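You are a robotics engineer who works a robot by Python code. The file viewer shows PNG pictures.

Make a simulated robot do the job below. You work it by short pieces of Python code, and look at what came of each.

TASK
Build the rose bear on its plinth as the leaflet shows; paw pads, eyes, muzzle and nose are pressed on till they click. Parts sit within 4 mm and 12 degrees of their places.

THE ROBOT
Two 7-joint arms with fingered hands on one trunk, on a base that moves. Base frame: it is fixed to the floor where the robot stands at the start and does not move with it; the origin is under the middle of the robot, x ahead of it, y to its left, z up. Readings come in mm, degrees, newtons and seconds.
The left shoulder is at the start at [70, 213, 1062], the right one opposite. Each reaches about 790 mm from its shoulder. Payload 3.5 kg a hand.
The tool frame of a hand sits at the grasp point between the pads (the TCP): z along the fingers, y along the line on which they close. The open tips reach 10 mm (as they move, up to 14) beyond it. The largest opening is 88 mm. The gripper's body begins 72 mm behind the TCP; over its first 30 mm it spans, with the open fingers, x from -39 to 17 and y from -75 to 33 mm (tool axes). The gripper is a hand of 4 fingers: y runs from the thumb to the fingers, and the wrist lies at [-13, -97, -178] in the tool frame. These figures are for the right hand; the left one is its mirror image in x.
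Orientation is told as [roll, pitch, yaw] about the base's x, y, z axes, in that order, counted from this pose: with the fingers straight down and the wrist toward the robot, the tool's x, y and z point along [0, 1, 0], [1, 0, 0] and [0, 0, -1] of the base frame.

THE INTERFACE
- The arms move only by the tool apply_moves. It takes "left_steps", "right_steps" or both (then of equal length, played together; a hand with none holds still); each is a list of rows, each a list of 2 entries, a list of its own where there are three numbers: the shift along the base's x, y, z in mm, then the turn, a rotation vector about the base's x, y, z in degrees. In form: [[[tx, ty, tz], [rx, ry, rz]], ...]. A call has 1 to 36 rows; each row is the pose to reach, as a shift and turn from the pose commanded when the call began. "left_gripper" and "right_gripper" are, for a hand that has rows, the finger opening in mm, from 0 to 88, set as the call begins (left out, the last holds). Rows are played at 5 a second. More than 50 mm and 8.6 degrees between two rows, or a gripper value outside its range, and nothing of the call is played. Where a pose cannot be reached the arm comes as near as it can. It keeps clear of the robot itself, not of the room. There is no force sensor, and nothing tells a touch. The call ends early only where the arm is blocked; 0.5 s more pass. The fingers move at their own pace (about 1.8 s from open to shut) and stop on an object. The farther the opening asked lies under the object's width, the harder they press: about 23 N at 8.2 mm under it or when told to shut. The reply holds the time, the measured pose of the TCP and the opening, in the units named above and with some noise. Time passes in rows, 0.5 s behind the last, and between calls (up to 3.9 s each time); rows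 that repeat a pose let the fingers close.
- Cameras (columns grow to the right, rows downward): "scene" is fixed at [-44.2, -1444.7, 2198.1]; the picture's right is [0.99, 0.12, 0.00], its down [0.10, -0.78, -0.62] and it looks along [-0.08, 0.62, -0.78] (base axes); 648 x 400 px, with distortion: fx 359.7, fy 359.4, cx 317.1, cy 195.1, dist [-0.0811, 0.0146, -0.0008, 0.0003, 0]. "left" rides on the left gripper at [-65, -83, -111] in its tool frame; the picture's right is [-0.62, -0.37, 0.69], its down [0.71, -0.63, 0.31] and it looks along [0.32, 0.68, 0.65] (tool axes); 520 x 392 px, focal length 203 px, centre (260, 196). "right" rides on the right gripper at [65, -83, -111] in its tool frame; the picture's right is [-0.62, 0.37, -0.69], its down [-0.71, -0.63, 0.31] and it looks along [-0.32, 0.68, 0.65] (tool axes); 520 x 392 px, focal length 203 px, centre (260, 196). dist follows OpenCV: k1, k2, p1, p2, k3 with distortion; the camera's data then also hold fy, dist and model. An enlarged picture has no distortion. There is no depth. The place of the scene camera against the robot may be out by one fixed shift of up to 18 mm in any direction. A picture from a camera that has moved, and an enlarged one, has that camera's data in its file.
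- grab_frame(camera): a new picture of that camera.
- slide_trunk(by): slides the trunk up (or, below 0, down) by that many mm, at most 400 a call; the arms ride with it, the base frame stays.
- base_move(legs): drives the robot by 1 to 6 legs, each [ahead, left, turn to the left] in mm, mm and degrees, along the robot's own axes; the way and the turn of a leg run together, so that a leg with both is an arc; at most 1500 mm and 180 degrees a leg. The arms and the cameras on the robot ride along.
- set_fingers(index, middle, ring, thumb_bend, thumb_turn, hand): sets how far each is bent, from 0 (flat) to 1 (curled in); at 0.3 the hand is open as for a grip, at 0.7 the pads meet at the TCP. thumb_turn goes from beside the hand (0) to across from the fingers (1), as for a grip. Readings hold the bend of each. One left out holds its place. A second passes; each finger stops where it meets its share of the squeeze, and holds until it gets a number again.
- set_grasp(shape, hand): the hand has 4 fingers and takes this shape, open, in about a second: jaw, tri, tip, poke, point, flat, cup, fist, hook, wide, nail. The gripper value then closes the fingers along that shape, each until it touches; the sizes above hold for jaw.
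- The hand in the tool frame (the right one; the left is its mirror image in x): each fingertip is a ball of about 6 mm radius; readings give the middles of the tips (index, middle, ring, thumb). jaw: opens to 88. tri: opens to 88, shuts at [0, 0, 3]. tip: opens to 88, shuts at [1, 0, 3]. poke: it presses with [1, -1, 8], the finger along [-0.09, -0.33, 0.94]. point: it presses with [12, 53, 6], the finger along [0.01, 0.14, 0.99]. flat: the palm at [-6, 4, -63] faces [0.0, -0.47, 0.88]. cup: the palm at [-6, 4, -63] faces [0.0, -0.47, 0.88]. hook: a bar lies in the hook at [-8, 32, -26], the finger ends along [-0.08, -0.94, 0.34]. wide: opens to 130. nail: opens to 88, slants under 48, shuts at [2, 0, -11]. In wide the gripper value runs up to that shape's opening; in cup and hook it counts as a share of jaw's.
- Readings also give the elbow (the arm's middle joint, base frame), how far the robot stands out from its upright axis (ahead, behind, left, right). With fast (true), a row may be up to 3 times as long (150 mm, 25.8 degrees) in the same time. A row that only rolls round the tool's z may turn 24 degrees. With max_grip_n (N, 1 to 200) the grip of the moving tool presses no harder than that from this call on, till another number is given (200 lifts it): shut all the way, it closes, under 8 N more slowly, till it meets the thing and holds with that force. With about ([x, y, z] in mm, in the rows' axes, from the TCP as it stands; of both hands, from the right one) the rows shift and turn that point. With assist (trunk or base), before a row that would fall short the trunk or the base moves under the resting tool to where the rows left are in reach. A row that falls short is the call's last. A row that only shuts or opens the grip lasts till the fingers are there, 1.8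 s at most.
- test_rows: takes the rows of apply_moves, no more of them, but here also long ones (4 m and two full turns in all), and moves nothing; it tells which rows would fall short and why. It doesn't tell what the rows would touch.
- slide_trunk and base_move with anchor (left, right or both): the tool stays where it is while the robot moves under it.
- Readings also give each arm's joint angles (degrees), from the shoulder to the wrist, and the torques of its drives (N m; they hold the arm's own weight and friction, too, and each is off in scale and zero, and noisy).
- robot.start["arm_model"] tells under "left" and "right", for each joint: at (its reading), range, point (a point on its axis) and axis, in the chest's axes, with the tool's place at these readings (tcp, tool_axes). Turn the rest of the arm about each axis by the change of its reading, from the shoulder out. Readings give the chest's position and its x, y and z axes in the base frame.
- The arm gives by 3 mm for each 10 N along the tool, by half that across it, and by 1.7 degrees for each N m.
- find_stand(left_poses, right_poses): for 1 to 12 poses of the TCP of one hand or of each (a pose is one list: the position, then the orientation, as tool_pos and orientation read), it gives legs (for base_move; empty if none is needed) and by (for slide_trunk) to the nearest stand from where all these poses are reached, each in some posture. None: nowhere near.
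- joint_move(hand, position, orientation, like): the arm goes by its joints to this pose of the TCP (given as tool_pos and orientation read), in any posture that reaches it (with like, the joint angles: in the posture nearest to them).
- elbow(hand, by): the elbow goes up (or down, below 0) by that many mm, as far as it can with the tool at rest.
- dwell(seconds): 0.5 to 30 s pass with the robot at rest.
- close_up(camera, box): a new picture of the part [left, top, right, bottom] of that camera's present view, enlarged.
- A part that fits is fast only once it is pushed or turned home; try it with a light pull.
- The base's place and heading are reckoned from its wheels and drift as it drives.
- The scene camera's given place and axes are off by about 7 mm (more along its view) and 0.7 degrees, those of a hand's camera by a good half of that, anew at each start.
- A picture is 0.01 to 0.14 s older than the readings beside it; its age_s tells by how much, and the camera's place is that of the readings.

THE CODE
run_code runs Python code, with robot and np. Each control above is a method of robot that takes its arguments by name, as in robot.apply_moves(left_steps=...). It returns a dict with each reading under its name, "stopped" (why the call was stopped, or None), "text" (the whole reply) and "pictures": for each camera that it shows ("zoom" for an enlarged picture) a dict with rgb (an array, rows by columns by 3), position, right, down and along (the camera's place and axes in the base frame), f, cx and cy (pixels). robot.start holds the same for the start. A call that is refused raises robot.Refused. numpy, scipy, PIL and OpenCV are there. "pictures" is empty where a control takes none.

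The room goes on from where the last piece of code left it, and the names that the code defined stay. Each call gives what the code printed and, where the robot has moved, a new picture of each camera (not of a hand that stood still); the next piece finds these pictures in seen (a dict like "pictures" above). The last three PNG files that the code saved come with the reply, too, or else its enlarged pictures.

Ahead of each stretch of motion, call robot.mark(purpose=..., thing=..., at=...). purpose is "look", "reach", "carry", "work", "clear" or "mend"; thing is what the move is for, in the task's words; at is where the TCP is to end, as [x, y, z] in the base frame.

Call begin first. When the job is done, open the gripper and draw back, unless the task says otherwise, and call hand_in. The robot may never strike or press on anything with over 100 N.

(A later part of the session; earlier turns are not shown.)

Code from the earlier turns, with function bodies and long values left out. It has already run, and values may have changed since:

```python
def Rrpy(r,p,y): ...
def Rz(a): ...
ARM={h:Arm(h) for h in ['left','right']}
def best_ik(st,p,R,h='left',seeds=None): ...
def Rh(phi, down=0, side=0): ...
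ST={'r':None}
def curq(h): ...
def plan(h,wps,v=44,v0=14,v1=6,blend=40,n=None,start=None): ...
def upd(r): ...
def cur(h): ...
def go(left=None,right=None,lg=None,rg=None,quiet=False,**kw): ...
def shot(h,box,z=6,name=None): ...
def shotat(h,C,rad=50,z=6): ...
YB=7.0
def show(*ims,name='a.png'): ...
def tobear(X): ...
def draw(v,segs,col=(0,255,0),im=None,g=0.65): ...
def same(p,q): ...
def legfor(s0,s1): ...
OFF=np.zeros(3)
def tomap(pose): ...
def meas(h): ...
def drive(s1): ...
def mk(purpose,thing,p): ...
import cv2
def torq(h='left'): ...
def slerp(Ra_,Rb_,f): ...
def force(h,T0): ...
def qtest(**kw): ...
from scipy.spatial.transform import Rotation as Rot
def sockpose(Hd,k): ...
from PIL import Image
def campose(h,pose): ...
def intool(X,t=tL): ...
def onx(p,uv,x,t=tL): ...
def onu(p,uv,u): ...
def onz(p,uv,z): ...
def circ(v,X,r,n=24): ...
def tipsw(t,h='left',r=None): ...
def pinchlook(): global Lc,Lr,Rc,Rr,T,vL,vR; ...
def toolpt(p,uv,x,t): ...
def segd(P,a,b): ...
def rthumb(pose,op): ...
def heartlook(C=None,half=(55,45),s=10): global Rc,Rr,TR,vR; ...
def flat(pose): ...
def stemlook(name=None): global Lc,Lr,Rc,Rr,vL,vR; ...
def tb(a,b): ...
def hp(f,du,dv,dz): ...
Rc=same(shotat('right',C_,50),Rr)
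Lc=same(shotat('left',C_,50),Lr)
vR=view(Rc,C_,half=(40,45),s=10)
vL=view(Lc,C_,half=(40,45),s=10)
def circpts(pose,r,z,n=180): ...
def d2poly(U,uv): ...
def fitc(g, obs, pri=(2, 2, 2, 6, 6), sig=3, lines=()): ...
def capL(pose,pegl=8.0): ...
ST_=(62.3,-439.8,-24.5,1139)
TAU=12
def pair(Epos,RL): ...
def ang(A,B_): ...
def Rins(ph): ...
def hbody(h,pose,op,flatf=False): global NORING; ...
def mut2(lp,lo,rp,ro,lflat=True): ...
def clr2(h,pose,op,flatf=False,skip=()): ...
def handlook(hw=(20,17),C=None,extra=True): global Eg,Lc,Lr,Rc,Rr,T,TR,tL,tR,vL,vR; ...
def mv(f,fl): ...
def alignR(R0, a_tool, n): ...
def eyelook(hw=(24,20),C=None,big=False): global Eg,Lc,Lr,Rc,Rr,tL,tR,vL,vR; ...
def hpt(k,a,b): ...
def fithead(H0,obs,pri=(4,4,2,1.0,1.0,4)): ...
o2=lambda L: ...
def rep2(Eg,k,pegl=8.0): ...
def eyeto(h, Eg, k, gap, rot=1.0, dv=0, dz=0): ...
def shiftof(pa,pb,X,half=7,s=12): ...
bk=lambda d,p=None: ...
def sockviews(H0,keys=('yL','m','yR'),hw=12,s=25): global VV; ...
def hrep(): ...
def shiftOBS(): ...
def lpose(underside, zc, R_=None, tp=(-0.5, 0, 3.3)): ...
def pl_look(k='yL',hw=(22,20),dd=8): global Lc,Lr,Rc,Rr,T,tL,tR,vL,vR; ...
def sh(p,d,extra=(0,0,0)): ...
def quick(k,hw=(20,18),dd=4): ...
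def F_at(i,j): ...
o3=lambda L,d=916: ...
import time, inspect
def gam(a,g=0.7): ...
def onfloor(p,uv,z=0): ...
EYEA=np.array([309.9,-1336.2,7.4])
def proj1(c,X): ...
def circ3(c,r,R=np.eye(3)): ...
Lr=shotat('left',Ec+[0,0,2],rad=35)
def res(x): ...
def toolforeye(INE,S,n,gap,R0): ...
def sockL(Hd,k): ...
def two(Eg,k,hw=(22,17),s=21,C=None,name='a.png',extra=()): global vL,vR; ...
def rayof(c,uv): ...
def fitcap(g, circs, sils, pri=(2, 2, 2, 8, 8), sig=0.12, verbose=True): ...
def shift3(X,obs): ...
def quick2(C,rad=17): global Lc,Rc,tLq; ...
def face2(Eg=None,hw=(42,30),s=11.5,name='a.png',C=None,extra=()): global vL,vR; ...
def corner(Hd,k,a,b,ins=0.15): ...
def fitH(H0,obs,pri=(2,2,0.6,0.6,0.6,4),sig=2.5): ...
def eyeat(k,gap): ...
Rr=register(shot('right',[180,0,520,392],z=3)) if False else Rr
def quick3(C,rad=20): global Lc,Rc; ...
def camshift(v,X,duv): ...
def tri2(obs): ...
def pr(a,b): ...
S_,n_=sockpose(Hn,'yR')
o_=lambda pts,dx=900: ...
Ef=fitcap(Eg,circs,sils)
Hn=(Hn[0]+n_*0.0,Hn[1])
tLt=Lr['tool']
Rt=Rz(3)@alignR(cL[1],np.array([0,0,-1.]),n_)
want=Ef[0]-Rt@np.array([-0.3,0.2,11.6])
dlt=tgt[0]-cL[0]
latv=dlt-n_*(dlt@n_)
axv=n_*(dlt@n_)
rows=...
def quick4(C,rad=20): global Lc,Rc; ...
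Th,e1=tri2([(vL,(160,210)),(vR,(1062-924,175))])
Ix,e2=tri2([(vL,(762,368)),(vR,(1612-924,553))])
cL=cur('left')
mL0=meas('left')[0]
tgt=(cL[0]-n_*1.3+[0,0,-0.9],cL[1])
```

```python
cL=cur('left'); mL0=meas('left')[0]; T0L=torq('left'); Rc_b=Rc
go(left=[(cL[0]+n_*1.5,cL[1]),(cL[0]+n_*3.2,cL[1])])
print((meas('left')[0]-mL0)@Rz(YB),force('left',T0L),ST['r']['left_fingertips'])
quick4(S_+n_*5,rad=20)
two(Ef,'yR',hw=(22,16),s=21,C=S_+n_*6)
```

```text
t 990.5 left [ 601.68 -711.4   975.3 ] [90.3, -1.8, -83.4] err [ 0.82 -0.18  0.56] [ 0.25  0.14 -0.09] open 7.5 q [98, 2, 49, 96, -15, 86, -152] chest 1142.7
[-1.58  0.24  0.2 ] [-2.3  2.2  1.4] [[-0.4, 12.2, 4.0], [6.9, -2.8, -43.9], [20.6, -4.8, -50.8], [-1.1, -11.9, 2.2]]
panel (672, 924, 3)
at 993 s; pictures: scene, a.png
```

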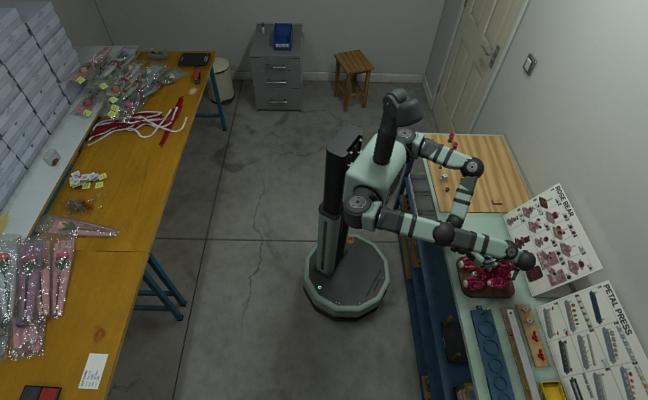

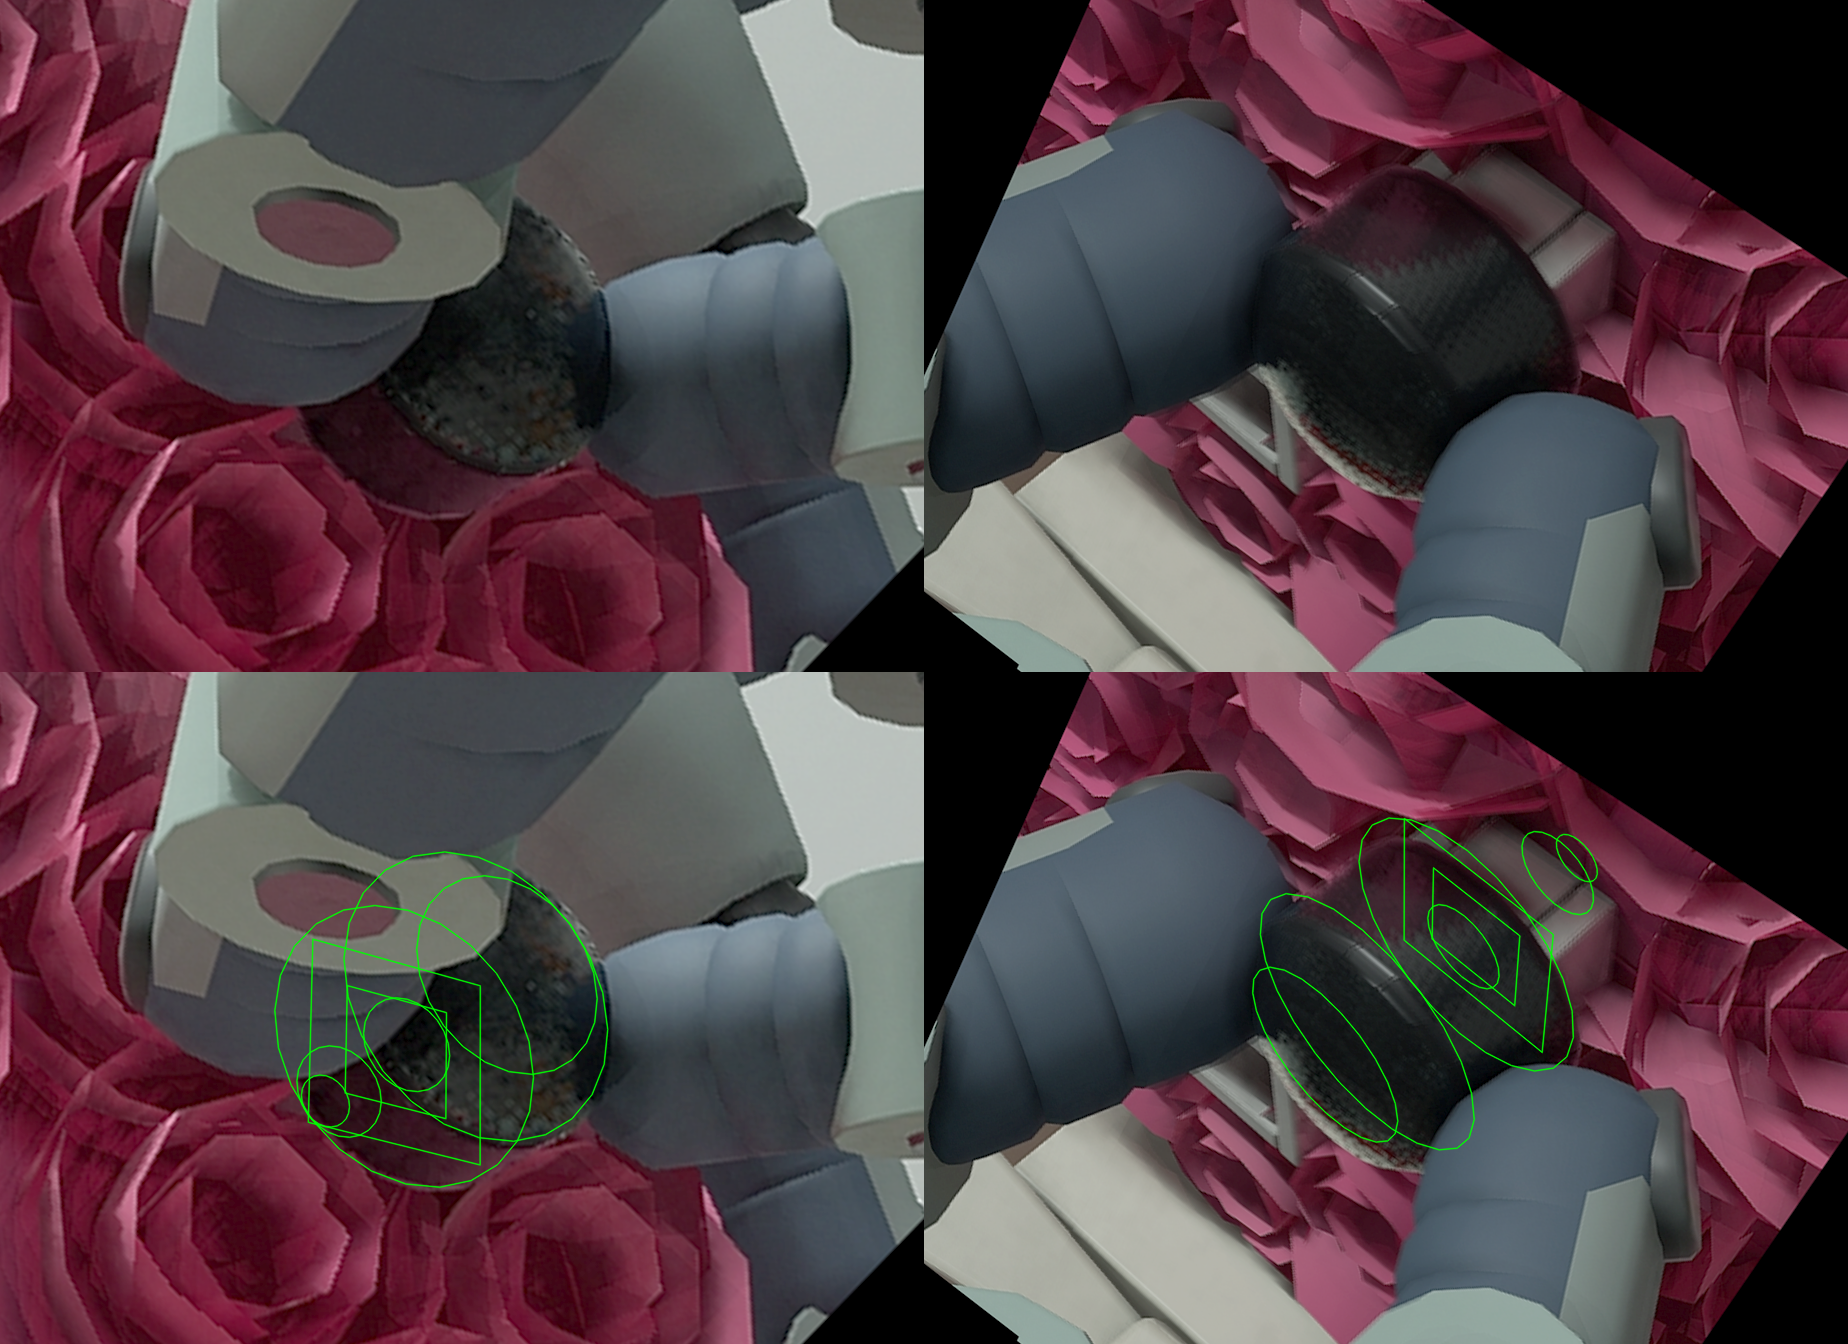

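```python
go(left=[(cL[0]+n_*4.5,cL[1]),(cL[0]+n_*5.7,cL[1])])
print((meas('left')[0]-mL0)@Rz(YB),force('left',T0L),ST['r']['left_fingertips'])
quick4(S_+n_*5,rad=20)
two(Ef,'yR',hw=(22,16),s=21,C=S_+n_*6)
```

```text
t 996.2 left [ 596.79 -712.22  976.2 ] [90.4, -1.9, -83.4] err [-1.59 -0.83  1.48] [ 0.17  0.03 -0.08] open 9.5 q [97, 2, 49, 97, -14, 87, -152] chest 1141.7
[-6.54 -0.12  1.1 ] [-0.1  1.6  0.5] [[-1.4, 6.2, 2.7], [6.9, -2.8, -43.9], [20.6, -4.8, -50.8], [-0.4, -7.2, 2.4]]
panel (672, 924, 3)
at 999 s; pictures: scene, left, a.png
```

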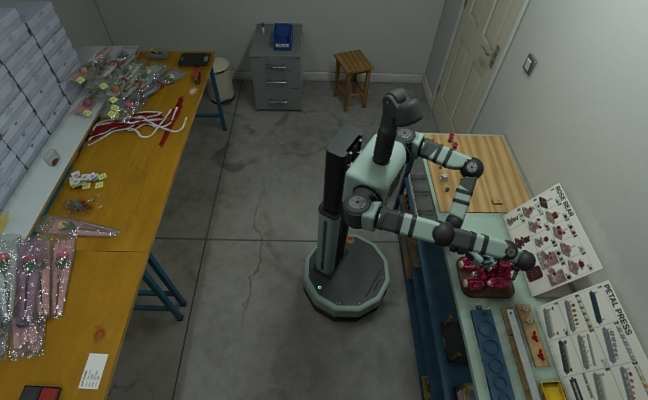

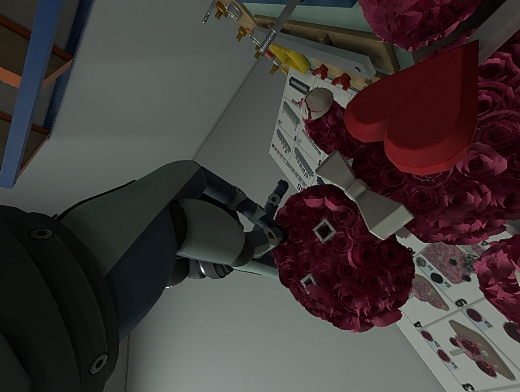

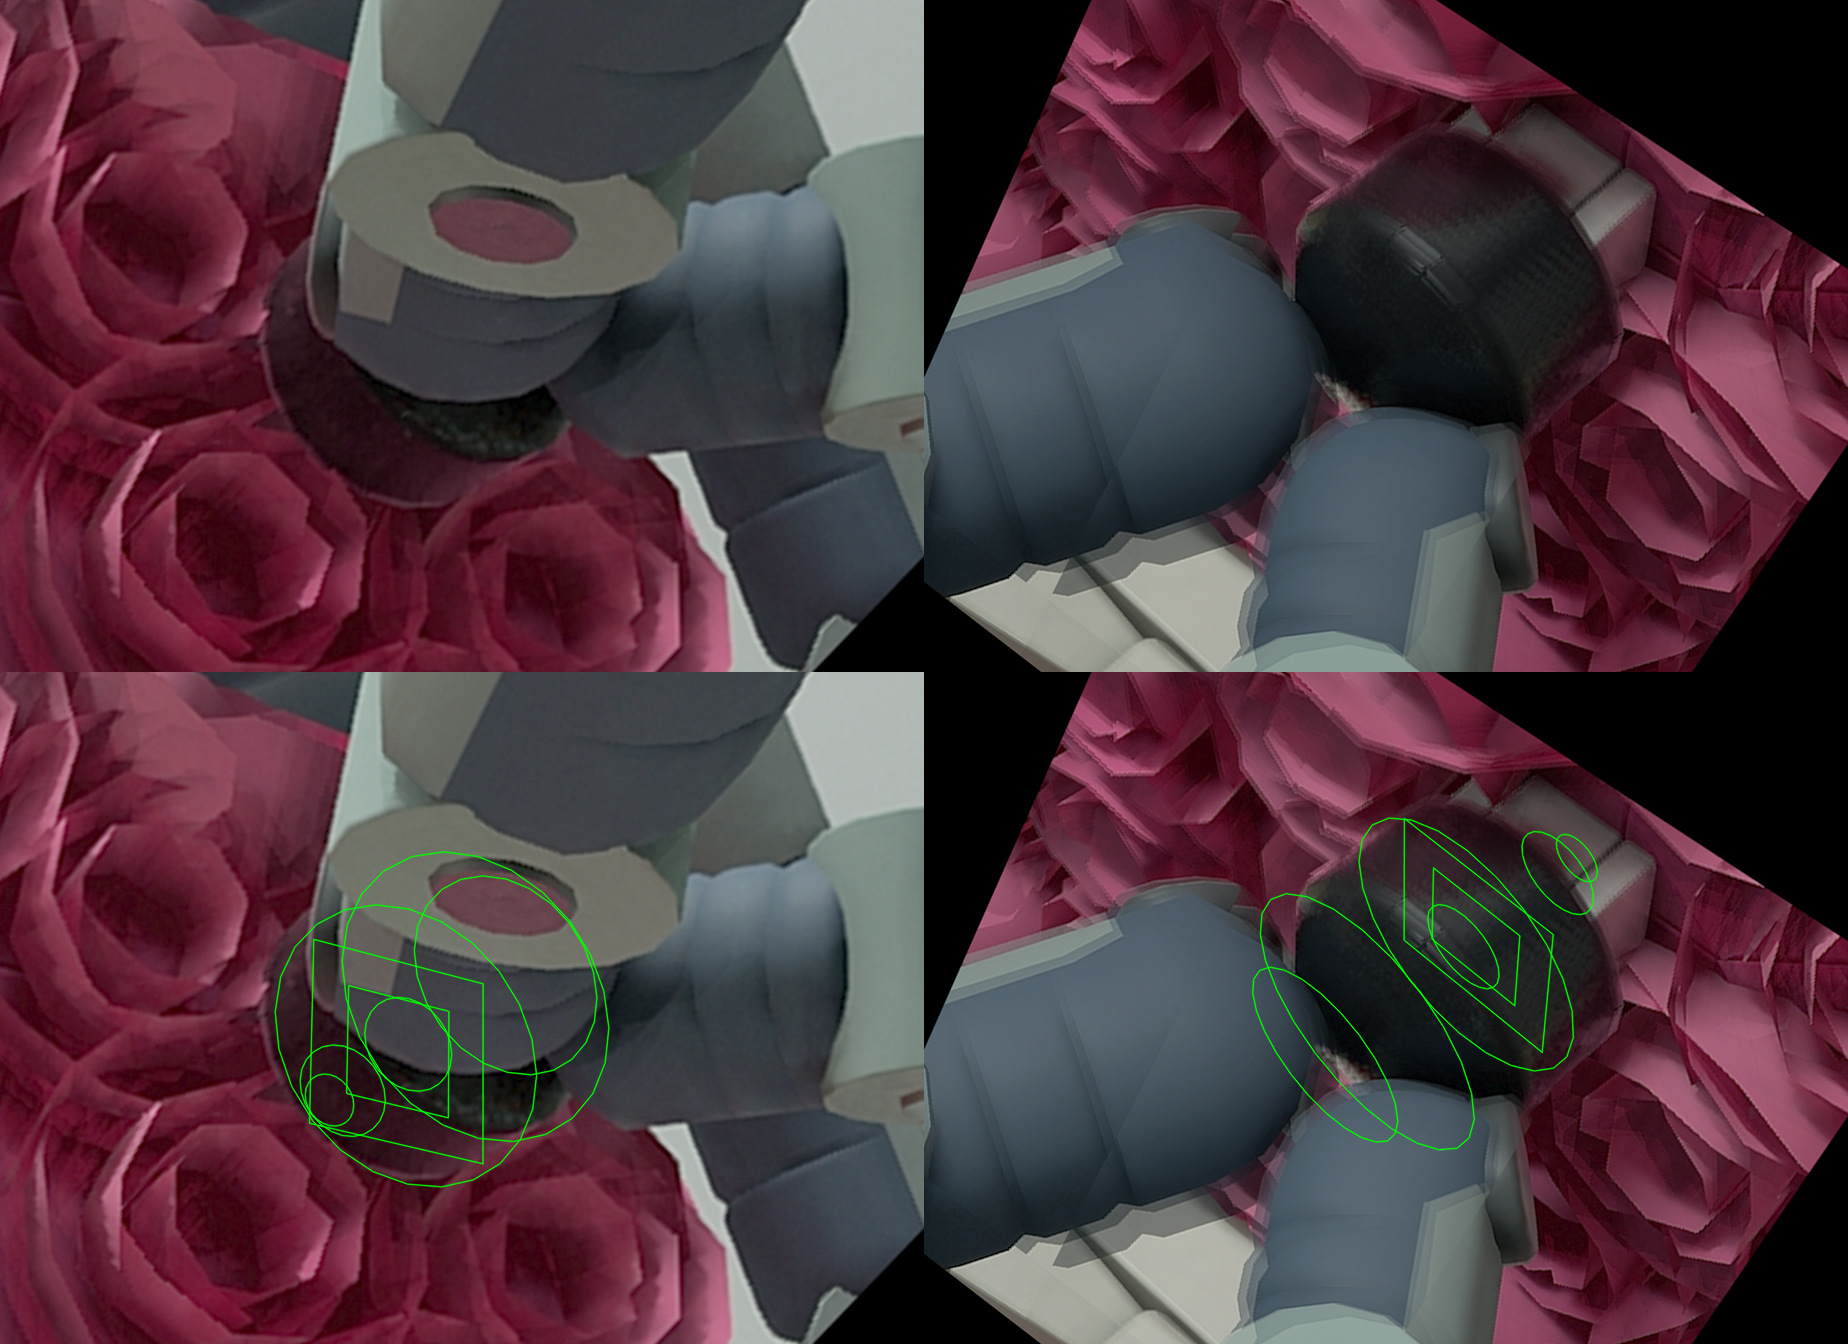

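```python
print(best_ik(ST_,*cur('left'),'left',[curq('left')]))
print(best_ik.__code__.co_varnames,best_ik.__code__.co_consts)
print(type(ARM),ARM.keys() if isinstance(ARM,dict) else '')
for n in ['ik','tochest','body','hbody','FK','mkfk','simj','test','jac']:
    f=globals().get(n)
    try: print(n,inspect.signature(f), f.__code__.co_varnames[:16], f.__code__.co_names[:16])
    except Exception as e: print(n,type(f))
am=robot.start['arm_model']; print(am['left'])
print(TAU)
```

```text
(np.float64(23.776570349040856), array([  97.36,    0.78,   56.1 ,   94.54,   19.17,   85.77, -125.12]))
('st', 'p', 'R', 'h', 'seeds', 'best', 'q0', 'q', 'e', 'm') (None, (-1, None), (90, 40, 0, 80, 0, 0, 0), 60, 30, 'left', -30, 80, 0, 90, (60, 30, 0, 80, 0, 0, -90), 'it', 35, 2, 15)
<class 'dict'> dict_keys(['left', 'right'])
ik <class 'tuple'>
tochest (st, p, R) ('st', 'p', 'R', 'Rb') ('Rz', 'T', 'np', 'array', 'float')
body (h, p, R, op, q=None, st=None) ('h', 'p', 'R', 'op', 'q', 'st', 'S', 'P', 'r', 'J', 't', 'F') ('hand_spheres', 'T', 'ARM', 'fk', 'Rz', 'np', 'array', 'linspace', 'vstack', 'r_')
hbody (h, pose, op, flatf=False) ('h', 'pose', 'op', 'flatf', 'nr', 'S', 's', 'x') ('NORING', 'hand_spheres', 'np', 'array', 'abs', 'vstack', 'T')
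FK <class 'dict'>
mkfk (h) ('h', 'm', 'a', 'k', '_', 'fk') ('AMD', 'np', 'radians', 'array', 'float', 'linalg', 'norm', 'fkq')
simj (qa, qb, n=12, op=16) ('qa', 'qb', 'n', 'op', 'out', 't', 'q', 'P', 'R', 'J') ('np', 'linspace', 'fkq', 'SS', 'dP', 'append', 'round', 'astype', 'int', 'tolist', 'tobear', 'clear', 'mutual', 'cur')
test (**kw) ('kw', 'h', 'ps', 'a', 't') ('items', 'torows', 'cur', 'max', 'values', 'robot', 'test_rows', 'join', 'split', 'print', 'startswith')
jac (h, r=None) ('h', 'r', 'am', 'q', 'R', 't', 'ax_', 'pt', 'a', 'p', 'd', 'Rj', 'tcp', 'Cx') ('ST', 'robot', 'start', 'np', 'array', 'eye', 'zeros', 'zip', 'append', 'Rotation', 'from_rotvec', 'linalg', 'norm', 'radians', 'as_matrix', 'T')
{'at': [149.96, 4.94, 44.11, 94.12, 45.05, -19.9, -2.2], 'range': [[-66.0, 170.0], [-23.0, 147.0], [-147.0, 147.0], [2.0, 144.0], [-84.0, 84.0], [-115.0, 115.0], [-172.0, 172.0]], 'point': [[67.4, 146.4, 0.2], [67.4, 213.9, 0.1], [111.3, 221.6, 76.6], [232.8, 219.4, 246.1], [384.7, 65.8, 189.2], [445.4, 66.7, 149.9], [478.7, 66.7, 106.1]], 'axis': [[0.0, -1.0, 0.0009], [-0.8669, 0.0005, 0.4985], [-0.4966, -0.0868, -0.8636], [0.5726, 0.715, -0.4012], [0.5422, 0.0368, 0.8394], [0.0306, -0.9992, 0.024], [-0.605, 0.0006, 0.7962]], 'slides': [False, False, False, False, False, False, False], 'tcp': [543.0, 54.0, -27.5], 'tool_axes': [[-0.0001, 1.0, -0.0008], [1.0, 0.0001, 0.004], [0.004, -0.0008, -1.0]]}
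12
at 999 s; pictures: none, as the robot has not moved
```

```python
A_=ARM['left']; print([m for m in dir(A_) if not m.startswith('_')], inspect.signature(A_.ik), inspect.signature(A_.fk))
o=A_.fk(curq('left')); print([np.round(x,1) for x in o])
def Rfloor(az,down,phi=90): return Rz(az-YB)@Rh(phi,down)
AZ=-28
t=time.time()
res_=[]
for hd in (-45,-60,-75,-90):
  for ah,lf in ((450,-100),(450,50),(520,-100),(520,50),(520,180),(600,50)):
    for cz in (480,560):
        Rb=Rz(hd); b=EYEA-Rb@np.array([ah,lf,0]); st=(b[0],b[1],hd,cz)
        m,q=best_ik(st,EYEA,Rfloor(AZ,45),'left')
        if m>0: res_.append((round(float(m)),hd,ah,lf,cz,np.round(b[:2]).tolist(),np.round(q).astype(int).tolist()))
print(time.time()-t)
for r_ in sorted(res_,reverse=True)[:30]: print(r_)
```

```text
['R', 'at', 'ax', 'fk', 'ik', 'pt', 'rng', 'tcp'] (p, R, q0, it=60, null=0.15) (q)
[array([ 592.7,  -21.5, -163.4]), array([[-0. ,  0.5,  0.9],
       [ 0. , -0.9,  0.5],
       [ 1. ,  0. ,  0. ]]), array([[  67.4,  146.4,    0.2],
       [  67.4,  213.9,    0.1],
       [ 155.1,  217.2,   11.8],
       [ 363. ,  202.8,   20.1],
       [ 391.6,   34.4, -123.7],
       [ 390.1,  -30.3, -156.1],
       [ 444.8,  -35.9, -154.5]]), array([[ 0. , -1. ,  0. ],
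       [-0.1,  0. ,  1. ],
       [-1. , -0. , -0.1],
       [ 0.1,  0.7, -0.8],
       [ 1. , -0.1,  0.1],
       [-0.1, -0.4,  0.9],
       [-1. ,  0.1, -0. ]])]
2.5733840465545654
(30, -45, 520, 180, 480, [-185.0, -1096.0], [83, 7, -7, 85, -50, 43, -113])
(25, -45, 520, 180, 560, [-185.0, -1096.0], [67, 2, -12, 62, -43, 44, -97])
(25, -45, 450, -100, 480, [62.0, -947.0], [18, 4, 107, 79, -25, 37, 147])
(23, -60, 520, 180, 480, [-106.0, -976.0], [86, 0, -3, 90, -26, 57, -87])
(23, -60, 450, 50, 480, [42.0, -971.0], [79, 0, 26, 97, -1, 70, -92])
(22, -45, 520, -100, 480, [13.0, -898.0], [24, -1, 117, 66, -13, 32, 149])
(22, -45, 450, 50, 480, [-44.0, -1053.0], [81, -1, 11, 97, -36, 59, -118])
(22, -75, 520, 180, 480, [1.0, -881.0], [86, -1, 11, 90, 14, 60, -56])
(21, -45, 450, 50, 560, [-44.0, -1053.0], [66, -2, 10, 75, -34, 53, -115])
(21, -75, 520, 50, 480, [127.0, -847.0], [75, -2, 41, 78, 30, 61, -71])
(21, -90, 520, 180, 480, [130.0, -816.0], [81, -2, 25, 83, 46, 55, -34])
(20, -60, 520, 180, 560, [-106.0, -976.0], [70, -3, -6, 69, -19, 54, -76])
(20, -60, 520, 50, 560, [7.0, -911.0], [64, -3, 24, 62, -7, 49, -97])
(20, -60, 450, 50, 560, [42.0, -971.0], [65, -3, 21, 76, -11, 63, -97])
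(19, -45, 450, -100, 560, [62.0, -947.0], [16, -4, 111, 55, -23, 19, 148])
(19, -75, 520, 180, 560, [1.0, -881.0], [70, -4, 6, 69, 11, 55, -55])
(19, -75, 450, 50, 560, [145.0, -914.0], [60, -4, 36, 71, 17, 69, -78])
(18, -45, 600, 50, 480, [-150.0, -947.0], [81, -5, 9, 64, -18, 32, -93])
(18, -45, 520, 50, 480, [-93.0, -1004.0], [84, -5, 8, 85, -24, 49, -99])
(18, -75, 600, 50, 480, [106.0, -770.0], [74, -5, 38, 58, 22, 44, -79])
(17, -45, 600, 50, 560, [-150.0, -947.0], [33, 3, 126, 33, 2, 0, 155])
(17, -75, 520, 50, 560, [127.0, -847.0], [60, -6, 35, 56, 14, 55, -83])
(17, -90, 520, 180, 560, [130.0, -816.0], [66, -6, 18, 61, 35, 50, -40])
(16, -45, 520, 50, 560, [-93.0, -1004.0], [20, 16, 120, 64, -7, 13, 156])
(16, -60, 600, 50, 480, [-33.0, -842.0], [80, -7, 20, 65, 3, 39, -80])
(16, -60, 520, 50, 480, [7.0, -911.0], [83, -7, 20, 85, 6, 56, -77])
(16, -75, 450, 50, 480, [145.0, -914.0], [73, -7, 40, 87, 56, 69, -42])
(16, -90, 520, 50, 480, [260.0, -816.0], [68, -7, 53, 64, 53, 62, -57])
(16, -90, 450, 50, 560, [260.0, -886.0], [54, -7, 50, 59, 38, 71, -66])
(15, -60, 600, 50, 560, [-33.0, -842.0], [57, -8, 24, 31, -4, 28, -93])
at 999 s; pictures: none, as the robot has not moved
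```

```python
SL,nL=sockpose(Hn,'yL')
def Rroll(th_,down=45): return Rot.from_rotvec(-nL*np.radians(th_)).as_matrix()@Rz(-1.4)@Rh(90,down)
for dn in (45,40):
  for th_ in (0,-20,-40,-60,-80,-100):
    R=Rroll(th_,dn); p=SL+nL*7.5-R@np.array([-0.5,0,3.5])
    m,q=best_ik(ST_,p,R,'left')
    print(dn,th_,round(float(m)),None if q is None else np.round(q),clr2('left',(p,R),10,skip=('head',)),clr2('left',(p,R),10),mut2((p,R),10,cur('right'),80,False),np.round(tobear(campose('left',(p,R))['position'])))
```

```text
45 0 28 [128.   5.  44. 104.  29.  26. -72.] (36.0, 'earsL') (0.4, 'head') (30.8, 11, 24) [-170.  108.  213.]
45 -20 32 [127.   9.  33. 112.   2.  47. -76.] (36.8, 'earsL') (1.5, 'head') (52.0, 10, 24) [-169.  116.  182.]
45 -40 33 [ 108.   20.   31.  111.  -50.   54. -119.] (37.9, 'earsL') (1.9, 'head') (65.3, 2, 24) [-169.  112.  151.]
45 -60 14 [  75.   29.   58.  102.  -70.   33. -148.] (36.0, 'bow') (0.4, 'head') (75.6, 1, 24) [-169.   98.  123.]
45 -80 11 [  50.   25.   82.   89.  -73.    8. -147.] (26.8, 'pad1') (-1.1, 'head') (81.9, 1, 24) [-170.   75.  101.]
45 -100 9 [  35.   10.  103.   69.  -75.  -17. -134.] (5.5, 'pad1') (-2.4, 'head') (89.9, 1, 24) [-170.   46.   89.]
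40 0 27 [127.   4.  45. 106.  33.  33. -72.] (36.0, 'earsL') (0.1, 'head') (32.2, 11, 24) [-172.  108.  202.]
40 -20 29 [126.   6.  33. 113.   5.  53. -74.] (36.9, 'earsL') (1.1, 'head') (51.4, 10, 24) [-172.  112.  172.]
40 -40 25 [ 106.   16.   30.  110.  -59.   60. -128.] (38.0, 'earsL') (1.9, 'head') (65.0, 2, 24) [-172.  105.  143.]
40 -60 11 [  69.   27.   64.  101.  -73.   33. -158.] (35.2, 'bow') (0.4, 'head') (75.1, 1, 24) [-172.   88.  117.]
40 -80 10 [  47.   22.   86.   88.  -74.    8. -154.] (25.6, 'pad1') (-1.0, 'head') (81.0, 1, 24) [-172.   64.   99.]
40 -100 8 [  34.    7.  106.   69.  -76.  -16. -139.] (6.0, 'pad1') (-2.3, 'head') (88.8, 1, 24) [-173.   36.   91.]
at 999 s; pictures: none, as the robot has not moved
```

```python
def rob(st,a,l,z): return np.array([st[0],st[1],st[3]])+Rz(st[2])@np.array([a,l,z],float)
HDF=-70.; bF=EYEA-Rz(HDF)@np.array([530,190,0]); SF=(bF[0],bF[1],HDF,520); print(SF)
print(best_ik(SF,EYEA,Rfloor(AZ,45),'left'))
CL=(rob(ST_,430,150,-210),Rfloor(ST_[2]+35,45)); CR=(rob(ST_,400,-160,-170),Rrpy(0,0,ST_[2]+60))
print(CL[0],CR[0],best_ik(ST_,*CL,'left'),best_ik(ST_,*CR,'right'))
cL=cur('left'); cR=cur('right')
wl=[(cL[0]+n_*30,cL[1]),CL]
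wr=[(cR[0]+Rz(YB)@np.array([8,-25,40]),cR[1]),(cR[0]+Rz(YB)@np.array([-70,-75,65]),cR[1]),(CR[0]+[90,-40,40],slerp(cR[1],CR[1],0.7)),CR]
rr=plan('right',wr); rl=plan('left',wl,n=len(rr)-3); rl=rl+[rl[-1]]*(len(rr)-len(rl))
print(len(rr),qtest(left=rl,right=rr))
print([clr2('right',r_,88)[0] for r_ in rr],[clr2('left',r_,20)[0] for r_ in rl],[mut2(a,20,b,88,False)[0] for a,b in zip(rl,rr)])
```

```text
(np.float64(-49.91227391192706), np.float64(-903.1467382153457), -70.0, 520)
(np.float64(21.59741514516747), array([ 78.86,  -1.4 ,   3.19,  79.89,  -2.5 ,  56.31, -66.18]))
[ 515.79 -481.62  929.  ] [ 359.93 -751.27  969.  ] (-1, None) (np.float64(13.444294305671178), array([152.09,  -1.52, -21.35, 130.56, -47.89,  -9.21, -63.2 ]))
14 (False, 'test: left hand would fall short: row 8, 9, 10, 11, 12, 13, 14 (row 8: joint 7 at its end (1 is at the shoulde')
[17.0, 28.3, 33.6, 37.5, 45.8, 55.7, 70.4, 93.8, 81.5, 86.6, 107.2, 121.2, 128.7, 132.3] [13.7, 29.1, 34.5, 43.5, 50.1, 49.0, 62.6, 75.0, 81.2, 84.8, 86.5, 86.5, 86.5, 86.5] [52.4, 79.7, 114.7, 153.5, 167.2, 170.6, 180.9, 199.1, 208.3, 206.9, 199.5, 195.2, 193.9, 193.6]
at 1001 s; pictures: scene
```

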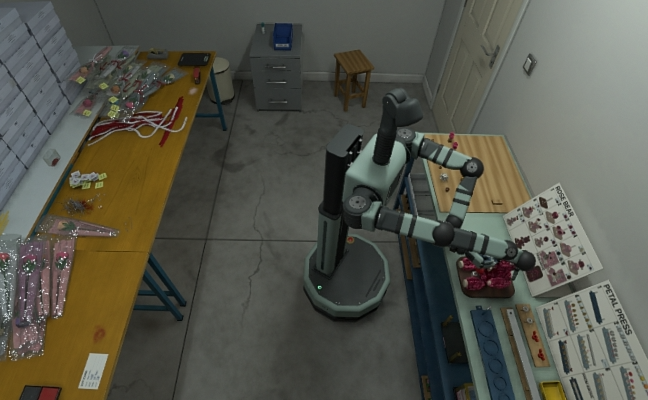

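```python
HOV=(rob(ST_,530-45,190-40,7-520+100),Rfloor(ST_[2]+42,45))
PK=(rob(ST_,530,190,7-520),HOV[1])
for a,l,z,az,dn,ph_ in [(450,-20,-230,30,20,90),(440,0,-260,35,25,90),(430,20,-290,40,30,90),(460,-40,-220,30,15,85)]:
    CL=(rob(ST_,a,l,z),Rfloor(ST_[2]+az,dn,ph_))
    r1=plan('left',[(cL[0]+n_*30,cL[1]),CL]); r2=plan('left',[HOV,PK],start=CL)
    print(np.round(CL[0]),best_ik(ST_,*CL,'left'),len(r1),len(r2),qtest(left=r1+r2),min(clr2('left',r_,20) for r_ in r1[1:]))
```

```text
[ 463. -645.  909.] (-1, None) 8 12 (True, 'test: every row is in reach') (31.0, 'head')
[ 463. -622.  879.] (-1, None) 8 11 (True, 'test: every row is in reach') (33.8, 'head')
[ 462. -600.  849.] (-1, None) 9 11 (True, 'test: every row is in reach') (25.2, 'pad1')
[ 464. -667.  919.] (np.float64(5.975331376326878), array([  65.39,    5.49,   87.06,  112.78,   57.34,  109.02, -111.33])) 7 12 (True, 'test: every row is in reach') (35.2, 'head')
at 1005 s; pictures: scene
```

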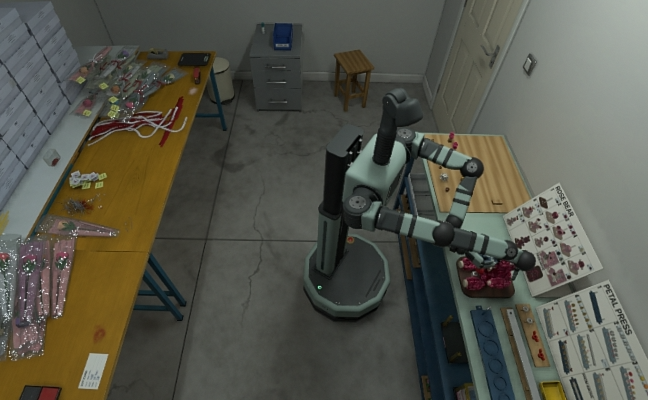

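```python
CL=(rob(ST_,450,-20,-230),Rfloor(ST_[2]+30,20,90)); CR=(rob(ST_,390,-220,-170),Rrpy(0,0,ST_[2]+60))
wl=[(cL[0]+n_*30,cL[1]),CL]
wr=[(cR[0]+Rz(YB)@np.array([8,-25,40]),cR[1]),(cR[0]+Rz(YB)@np.array([-70,-75,65]),cR[1]),(CR[0]+[90,-10,40],slerp(cR[1],CR[1],0.7)),CR]
rr=plan('right',wr); rl=plan('left',wl,n=len(rr)-3); rl=rl+[rl[-1]]*(len(rr)-len(rl))
ok=qtest(left=rl,right=rr); print(len(rr),ok)
cr_=[clr2('right',r_,88)[0] for r_ in rr]; mu=[mut2(a,20,b,88,False)[0] for a,b in zip(rl,rr)]; print(cr_,mu)
if ok[0] and min(mu)>40:
    mk('clear','eye',CL[0])
    go(left=rl,right=rr,lg=30)
    print(ST['r']['left_elbow'],ST['r']['right_elbow'],ST['r']['stands out'])
```

```text
14 (False, 'test: right hand would fall short: row 2 (row 2: the arm is stretched; short by 23.0 mm and 0.0 degrees; anoth')
[17.3, 29.1, 33.5, 38.8, 49.8, 64.3, 85.9, 105.5, 85.4, 107.7, 135.9, 147.8, 154.2, 156.7] [52.2, 76.9, 105.2, 132.8, 139.2, 129.9, 120.0, 112.0, 101.8, 91.6, 83.1, 83.8, 86.2, 86.9]
at 1007 s; pictures: scene
```

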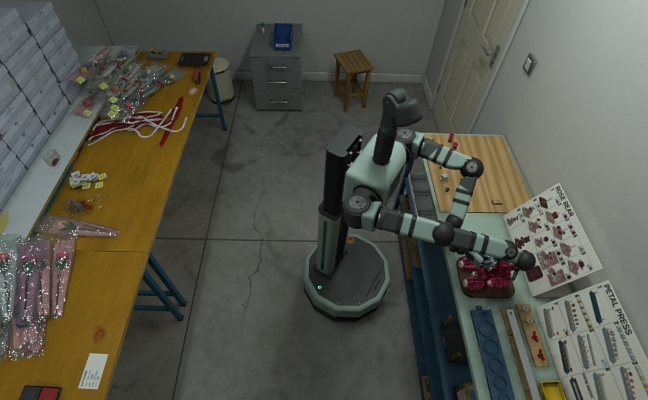

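```python
wr=[(cR[0]+Rz(YB)@np.array([-8,-36,4]),cR[1]),(cR[0]+Rz(YB)@np.array([-50,-72,30]),cR[1]),(cR[0]+Rz(YB)@np.array([-160,-85,45]),slerp(cR[1],CR[1],0.5)),CR]
rr=plan('right',wr,blend=25); rl=plan('left',wl,n=len(rr)-3); rl=rl+[rl[-1]]*(len(rr)-len(rl))
ok=qtest(left=rl,right=rr); print(len(rr),ok)
cr_=[clr2('right',r_,88)[0] for r_ in rr]; mu=[mut2(a,20,b,88,False)[0] for a,b in zip(rl,rr)]; print(cr_,mu)
if ok[0] and min(mu)>40 and min(cr_)>10:
    mk('clear','eye',CL[0])
    go(left=rl,right=rr,lg=30)
    print(ST['r']['left_elbow'],ST['r']['right_elbow'],ST['r']['stands out'])
```

```text
14 (True, 'test: every row is in reach')
[12.8, 16.6, 23.2, 35.7, 50.8, 75.3, 97.5, 90.9, 79.7, 103.8, 133.9, 147.0, 153.9, 156.7] [43.5, 56.7, 86.7, 118.1, 124.7, 129.1, 124.3, 114.4, 101.2, 90.5, 82.9, 84.0, 86.1, 86.9]
t 1013.5 left [ 463.48 -645.53  908.1 ] [70.1, 0.0, -84.7] err [-0.01 -0.92 -0.9 ] [ 0.01 -0.1   0.06] open 27.4 q [90, 5, 52, 123, -20, 102, -150] chest 1140.2
t 1013.5 right [ 323.2  -802.48  968.4 ] [0.0, -0.2, 35.4] err [-2.75 -0.76 -0.6 ] [ 0.12 -0.16  0.16] open 81.5 q [147, 72, 40, 132, 45, -16, -87] chest 1140.2
[484.2, -394.9, 1124.1] [-8.3, -945.9, 1218.8] [471.0, 265.0, 292.0, 563.0]
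at 1014 s; pictures: scene, right, left
```

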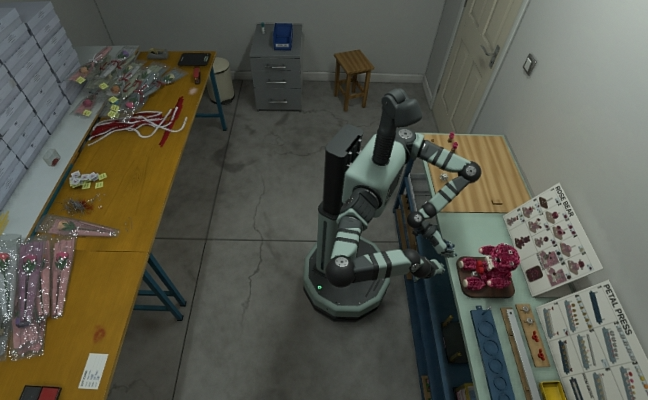

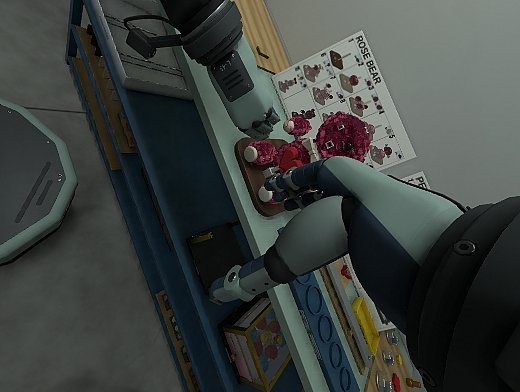

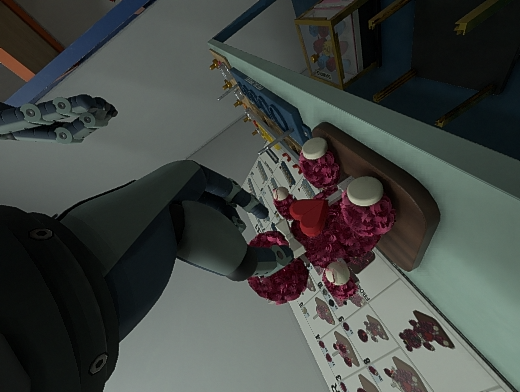

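```python
import types
fs=[(k,v) for k,v in globals().items() if isinstance(v,types.FunctionType) and ('base_move' in v.__code__.co_names or 'leg' in k or 'drive' in k or 'arc' in k or 'slide_trunk' in v.__code__.co_names)]
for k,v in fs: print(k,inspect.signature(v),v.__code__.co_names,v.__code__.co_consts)
sc=robot.grab_frame(camera='scene')['pictures']['scene']
def sc_on(uv,z):
    K=np.array([[sc['f'],0,sc['cx']],[0,sc.get('fy',sc['f']),sc['cy']],[0,0,1]]); u=cv2.undistortPoints(np.array([[uv]],float),K,np.array(sc['dist']))[0,0]
    d=np.array(sc['along'])+np.array(sc['right'])*u[0]+np.array(sc['down'])*u[1]; return np.round(np.array(sc['position'])+d*(z-sc['position'][2])/d[2])
print(sc_on((149,252),750),sc_on((108,399),750),sc_on((182,319),0))
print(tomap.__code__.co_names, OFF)
```

```text
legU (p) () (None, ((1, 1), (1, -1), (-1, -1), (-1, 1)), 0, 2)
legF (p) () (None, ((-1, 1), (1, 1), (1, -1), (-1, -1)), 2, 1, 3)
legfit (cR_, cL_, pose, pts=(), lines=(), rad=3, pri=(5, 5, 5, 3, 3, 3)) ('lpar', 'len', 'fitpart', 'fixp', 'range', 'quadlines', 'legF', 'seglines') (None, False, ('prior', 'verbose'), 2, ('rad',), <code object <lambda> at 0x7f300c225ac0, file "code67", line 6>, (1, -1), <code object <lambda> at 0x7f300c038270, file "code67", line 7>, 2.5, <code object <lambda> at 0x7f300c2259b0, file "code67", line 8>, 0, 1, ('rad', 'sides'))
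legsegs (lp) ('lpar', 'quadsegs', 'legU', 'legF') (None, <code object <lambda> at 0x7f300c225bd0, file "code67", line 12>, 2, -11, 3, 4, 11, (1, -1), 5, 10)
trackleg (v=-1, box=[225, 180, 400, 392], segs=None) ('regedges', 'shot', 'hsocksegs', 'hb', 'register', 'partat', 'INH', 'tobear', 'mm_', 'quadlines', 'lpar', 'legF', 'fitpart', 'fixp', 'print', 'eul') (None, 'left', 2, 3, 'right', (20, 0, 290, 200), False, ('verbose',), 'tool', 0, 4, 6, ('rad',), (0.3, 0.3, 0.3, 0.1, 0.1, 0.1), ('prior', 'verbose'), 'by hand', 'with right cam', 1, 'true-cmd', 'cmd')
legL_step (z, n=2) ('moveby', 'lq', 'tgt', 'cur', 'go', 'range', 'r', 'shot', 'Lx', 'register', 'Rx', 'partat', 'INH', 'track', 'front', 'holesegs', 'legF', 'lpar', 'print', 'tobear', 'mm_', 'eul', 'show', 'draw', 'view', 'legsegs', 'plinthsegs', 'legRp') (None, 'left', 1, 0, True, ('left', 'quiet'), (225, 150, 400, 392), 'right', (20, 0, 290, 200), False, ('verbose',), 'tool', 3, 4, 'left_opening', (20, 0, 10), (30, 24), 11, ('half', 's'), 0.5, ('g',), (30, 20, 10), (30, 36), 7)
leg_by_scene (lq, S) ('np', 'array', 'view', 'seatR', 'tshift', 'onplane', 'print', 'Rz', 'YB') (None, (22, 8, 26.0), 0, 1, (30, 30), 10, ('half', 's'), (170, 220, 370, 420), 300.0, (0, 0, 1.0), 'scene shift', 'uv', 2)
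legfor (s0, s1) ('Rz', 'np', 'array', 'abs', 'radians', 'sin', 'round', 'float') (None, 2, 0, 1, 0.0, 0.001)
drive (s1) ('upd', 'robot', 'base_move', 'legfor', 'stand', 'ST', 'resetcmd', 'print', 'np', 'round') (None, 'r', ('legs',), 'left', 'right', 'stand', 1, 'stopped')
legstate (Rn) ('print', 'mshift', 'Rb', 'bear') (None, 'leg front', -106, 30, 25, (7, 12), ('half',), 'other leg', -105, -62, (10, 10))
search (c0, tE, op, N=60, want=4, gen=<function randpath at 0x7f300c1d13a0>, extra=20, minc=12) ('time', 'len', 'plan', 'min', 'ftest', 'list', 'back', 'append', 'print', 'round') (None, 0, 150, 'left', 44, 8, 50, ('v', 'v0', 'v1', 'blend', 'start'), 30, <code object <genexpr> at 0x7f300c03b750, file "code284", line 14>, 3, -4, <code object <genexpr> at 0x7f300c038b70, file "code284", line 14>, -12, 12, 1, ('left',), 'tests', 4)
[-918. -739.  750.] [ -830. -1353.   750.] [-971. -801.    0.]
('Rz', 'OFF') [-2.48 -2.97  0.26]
at 1016 s; pictures: none, as the robot has not moved
```

```python
s0=np.array(ST['r']['robot x, y, heading']); s1=np.array(SF[:3]); lg_=legfor(s0,s1); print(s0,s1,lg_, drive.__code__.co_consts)
L_=np.array(lg_).reshape(-1)[:3]
for t in np.linspace(0,1,7):
    th_=np.radians(L_[2]*t); k=(np.sin(th_/2)/(th_/2) if abs(th_)>1e-6 else 1)
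    b=np.array([s0[0],s0[1],0])+Rz(s0[2]+L_[2]*t/2)@np.array([L_[0],L_[1],0])*t*k; Rb=Rz(s0[2]+L_[2]*t)
    print(np.round(b[:2]),np.round((b+Rb@[470,-20,0])[:2]),np.round((b+Rb@[365,215,0])[:2]),np.round((b+Rb@[146,-490,0])[:2]))
```

```text
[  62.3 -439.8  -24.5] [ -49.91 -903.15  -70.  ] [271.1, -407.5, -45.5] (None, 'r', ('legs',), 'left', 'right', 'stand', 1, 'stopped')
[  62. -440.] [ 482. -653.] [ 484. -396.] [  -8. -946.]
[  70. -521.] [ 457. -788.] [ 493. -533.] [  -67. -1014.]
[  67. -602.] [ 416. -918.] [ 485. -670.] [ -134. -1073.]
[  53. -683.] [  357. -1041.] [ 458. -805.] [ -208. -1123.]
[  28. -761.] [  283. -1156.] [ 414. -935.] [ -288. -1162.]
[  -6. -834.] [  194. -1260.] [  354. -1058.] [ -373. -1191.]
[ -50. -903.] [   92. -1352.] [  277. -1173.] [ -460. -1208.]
at 1016 s; pictures: none, as the robot has not moved
```

```python
mk('mend','fallen eye',np.array([92,-1352,909.]))
drive(SF[:3])
print(ST['r']['text'])
```

```text
stand [ -48.1 -890.   -70.5 1140.1] None
time_s: 1019.6
left_tool_pos: [78.2, -1316.7, 908.4]
left_orientation: [69.9, 0.2, -130.8]
left_opening: 27.4
left_shape: tip
left_bend: [0.55, 0.93, 0.95, 0.57, 1.0]
left_fingertips: [[-1.3, 20.8, 3.3], [6.7, -2.6, -39.7], [21.0, -6.0, -46.2], [-0.2, -21.4, 3.1]]
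left_joint angles: [90.5, 5.3, 51.5, 122.6, -20.2, 102.4, -150.2]
left_joint torques: [11.91, 0.25, 4.86, 1.2, -0.61, 0.13, 0.14]
left_elbow: [273.9, -1161.6, 1123.5]
right_tool_pos: [-130.2, -1324.7, 967.7]
right_orientation: [0.2, -0.3, -11.1]
right_opening: 81.5
right_shape: jaw
right_bend: [0.3, 0.3, 0.3, 0.35, 0.97]
right_fingertips: [[5.1, 50.1, 1.7], [-8.7, 49.7, 3.3], [-23.0, 49.7, 0.0], [-0.3, -50.0, 1.5]]
right_joint angles: [146.9, 72.5, 39.4, 131.6, 45.4, -15.4, -86.6]
right_joint torques: [9.69, -5.45, 3.97, -0.72, -1.14, 0.05, 0.14]
right_elbow: [-466.2, -1188.9, 1218.4]
trunk travel left (down, up): [-704.0, 136.0]
robot x, y, heading: [-49.7, -886.8, -70.8]
stands out: [471.0, 265.0, 290.0, 564.0]
chest position: [-54.4, -892.9, 1140.1]
chest axes: [[0.3306, -0.9438, -0.0028], [0.9438, 0.3306, 0.0022], [-0.0011, -0.0034, 1.0]]
at 1021 s; pictures: scene, right, left
```

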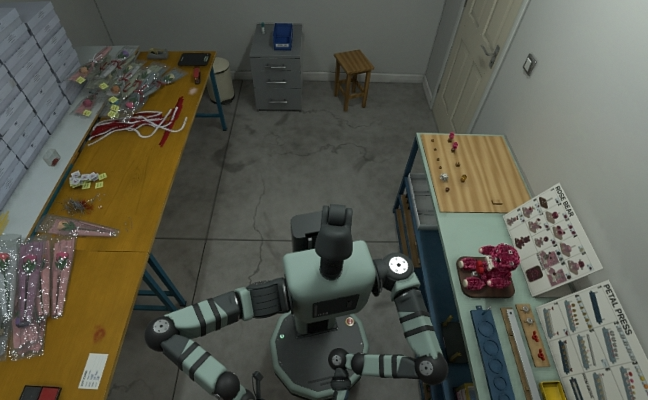

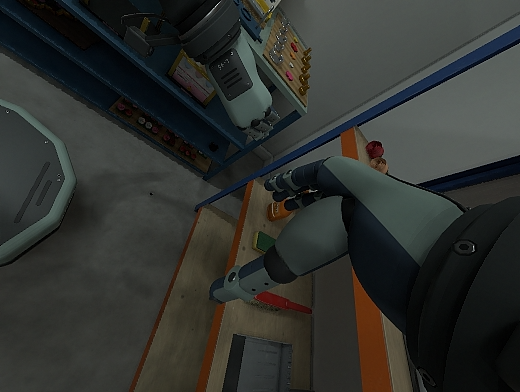

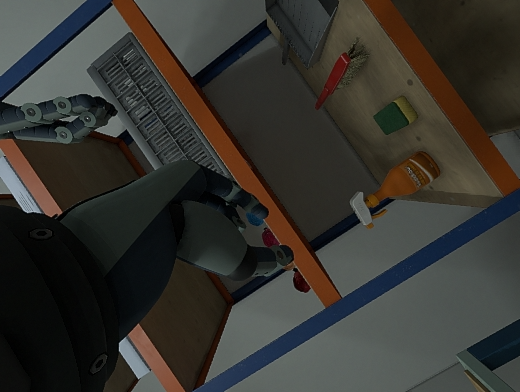

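```python
ZR=shot('right',[108,161,195,226],z=6)
Image.fromarray(cv2.resize(gam(ZR['rgb'],0.5),None,fx=2.4,fy=2.4,interpolation=cv2.INTER_CUBIC)).save('a.png')
full=shot('right',[0,0,520,392],z=1)
print(onfloor(full,(151,194),7.4),'rack foot',onfloor(full,(195,208),0),'low shelf front',onfloor(full,(133,391),100),onfloor(full,(200,208),100))
```

```text
[  307.   -1329.83     7.4 ] rack foot [  386.21 -1568.51     0.  ] low shelf front [ -392.11 -1662.62   100.  ] [  348.9  -1562.99   100.  ]
at 1024 s; pictures: a.png
```

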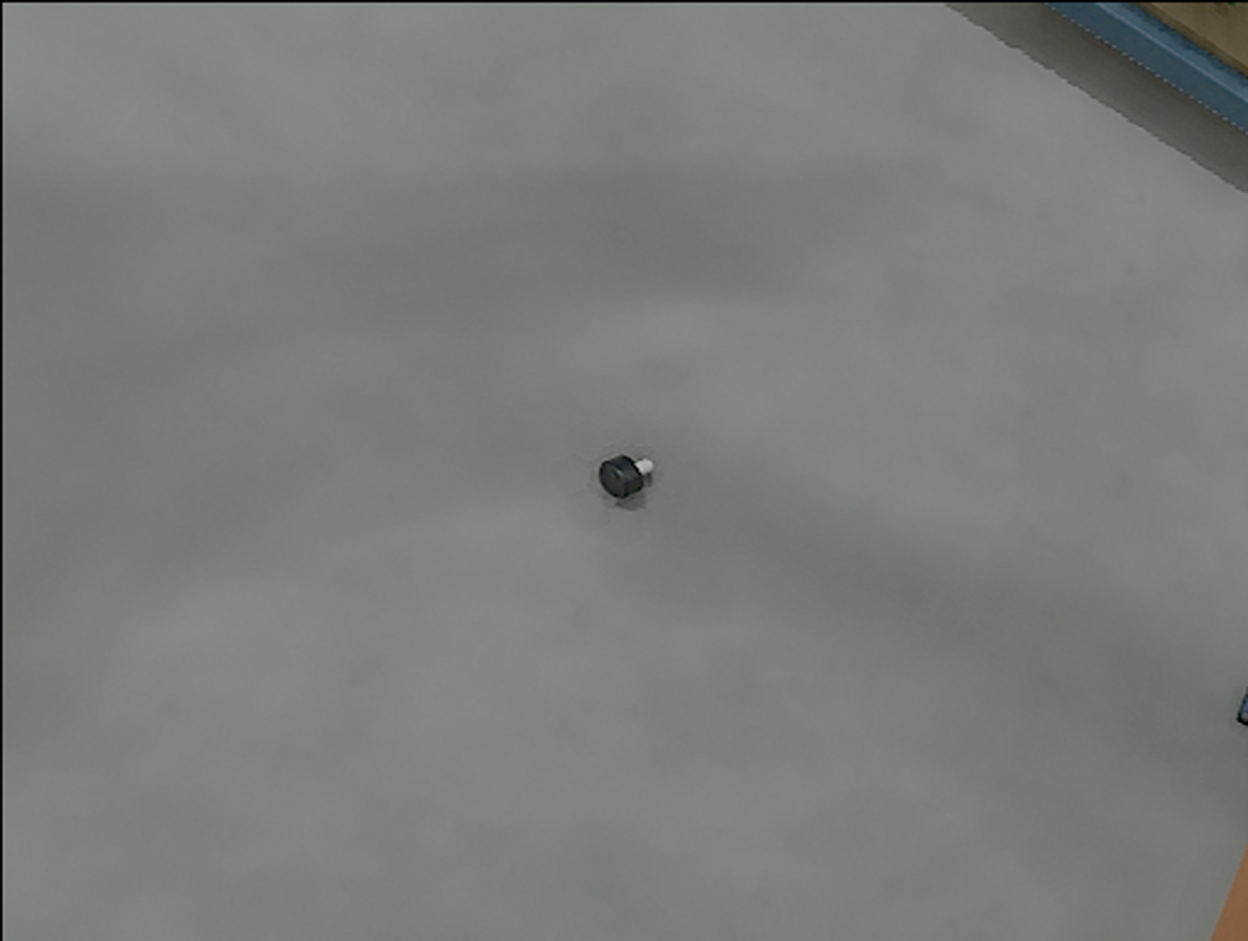

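```python
for z in (0,100,150,200,250,300): print(z,sc_on((319.5,352),z))
print('eye',onfloor(ZR,(622/2.4,476/2.4),7.4),'peg',onfloor(ZR,(650/2.4,464/2.4),7.4))
mk('mend','fallen eye',np.array([78,-1317,288.]))
upd(robot.slide_trunk(by=-400)); print(ST['r']['stopped'],ST['r']['chest position'])
```

```text
0 [ -99. -883.    0.]
100 [ -97. -909.  100.]
150 [ -96. -922.  150.]
200 [ -94. -935.  200.]
250 [ -93. -947.  250.]
300 [ -92. -960.  300.]
eye [  308.36 -1330.51     7.4 ] peg [  318.13 -1335.51     7.4 ]
None [-54.2, -890.8, 738.8]
at 1030 s; pictures: scene, right, left
```

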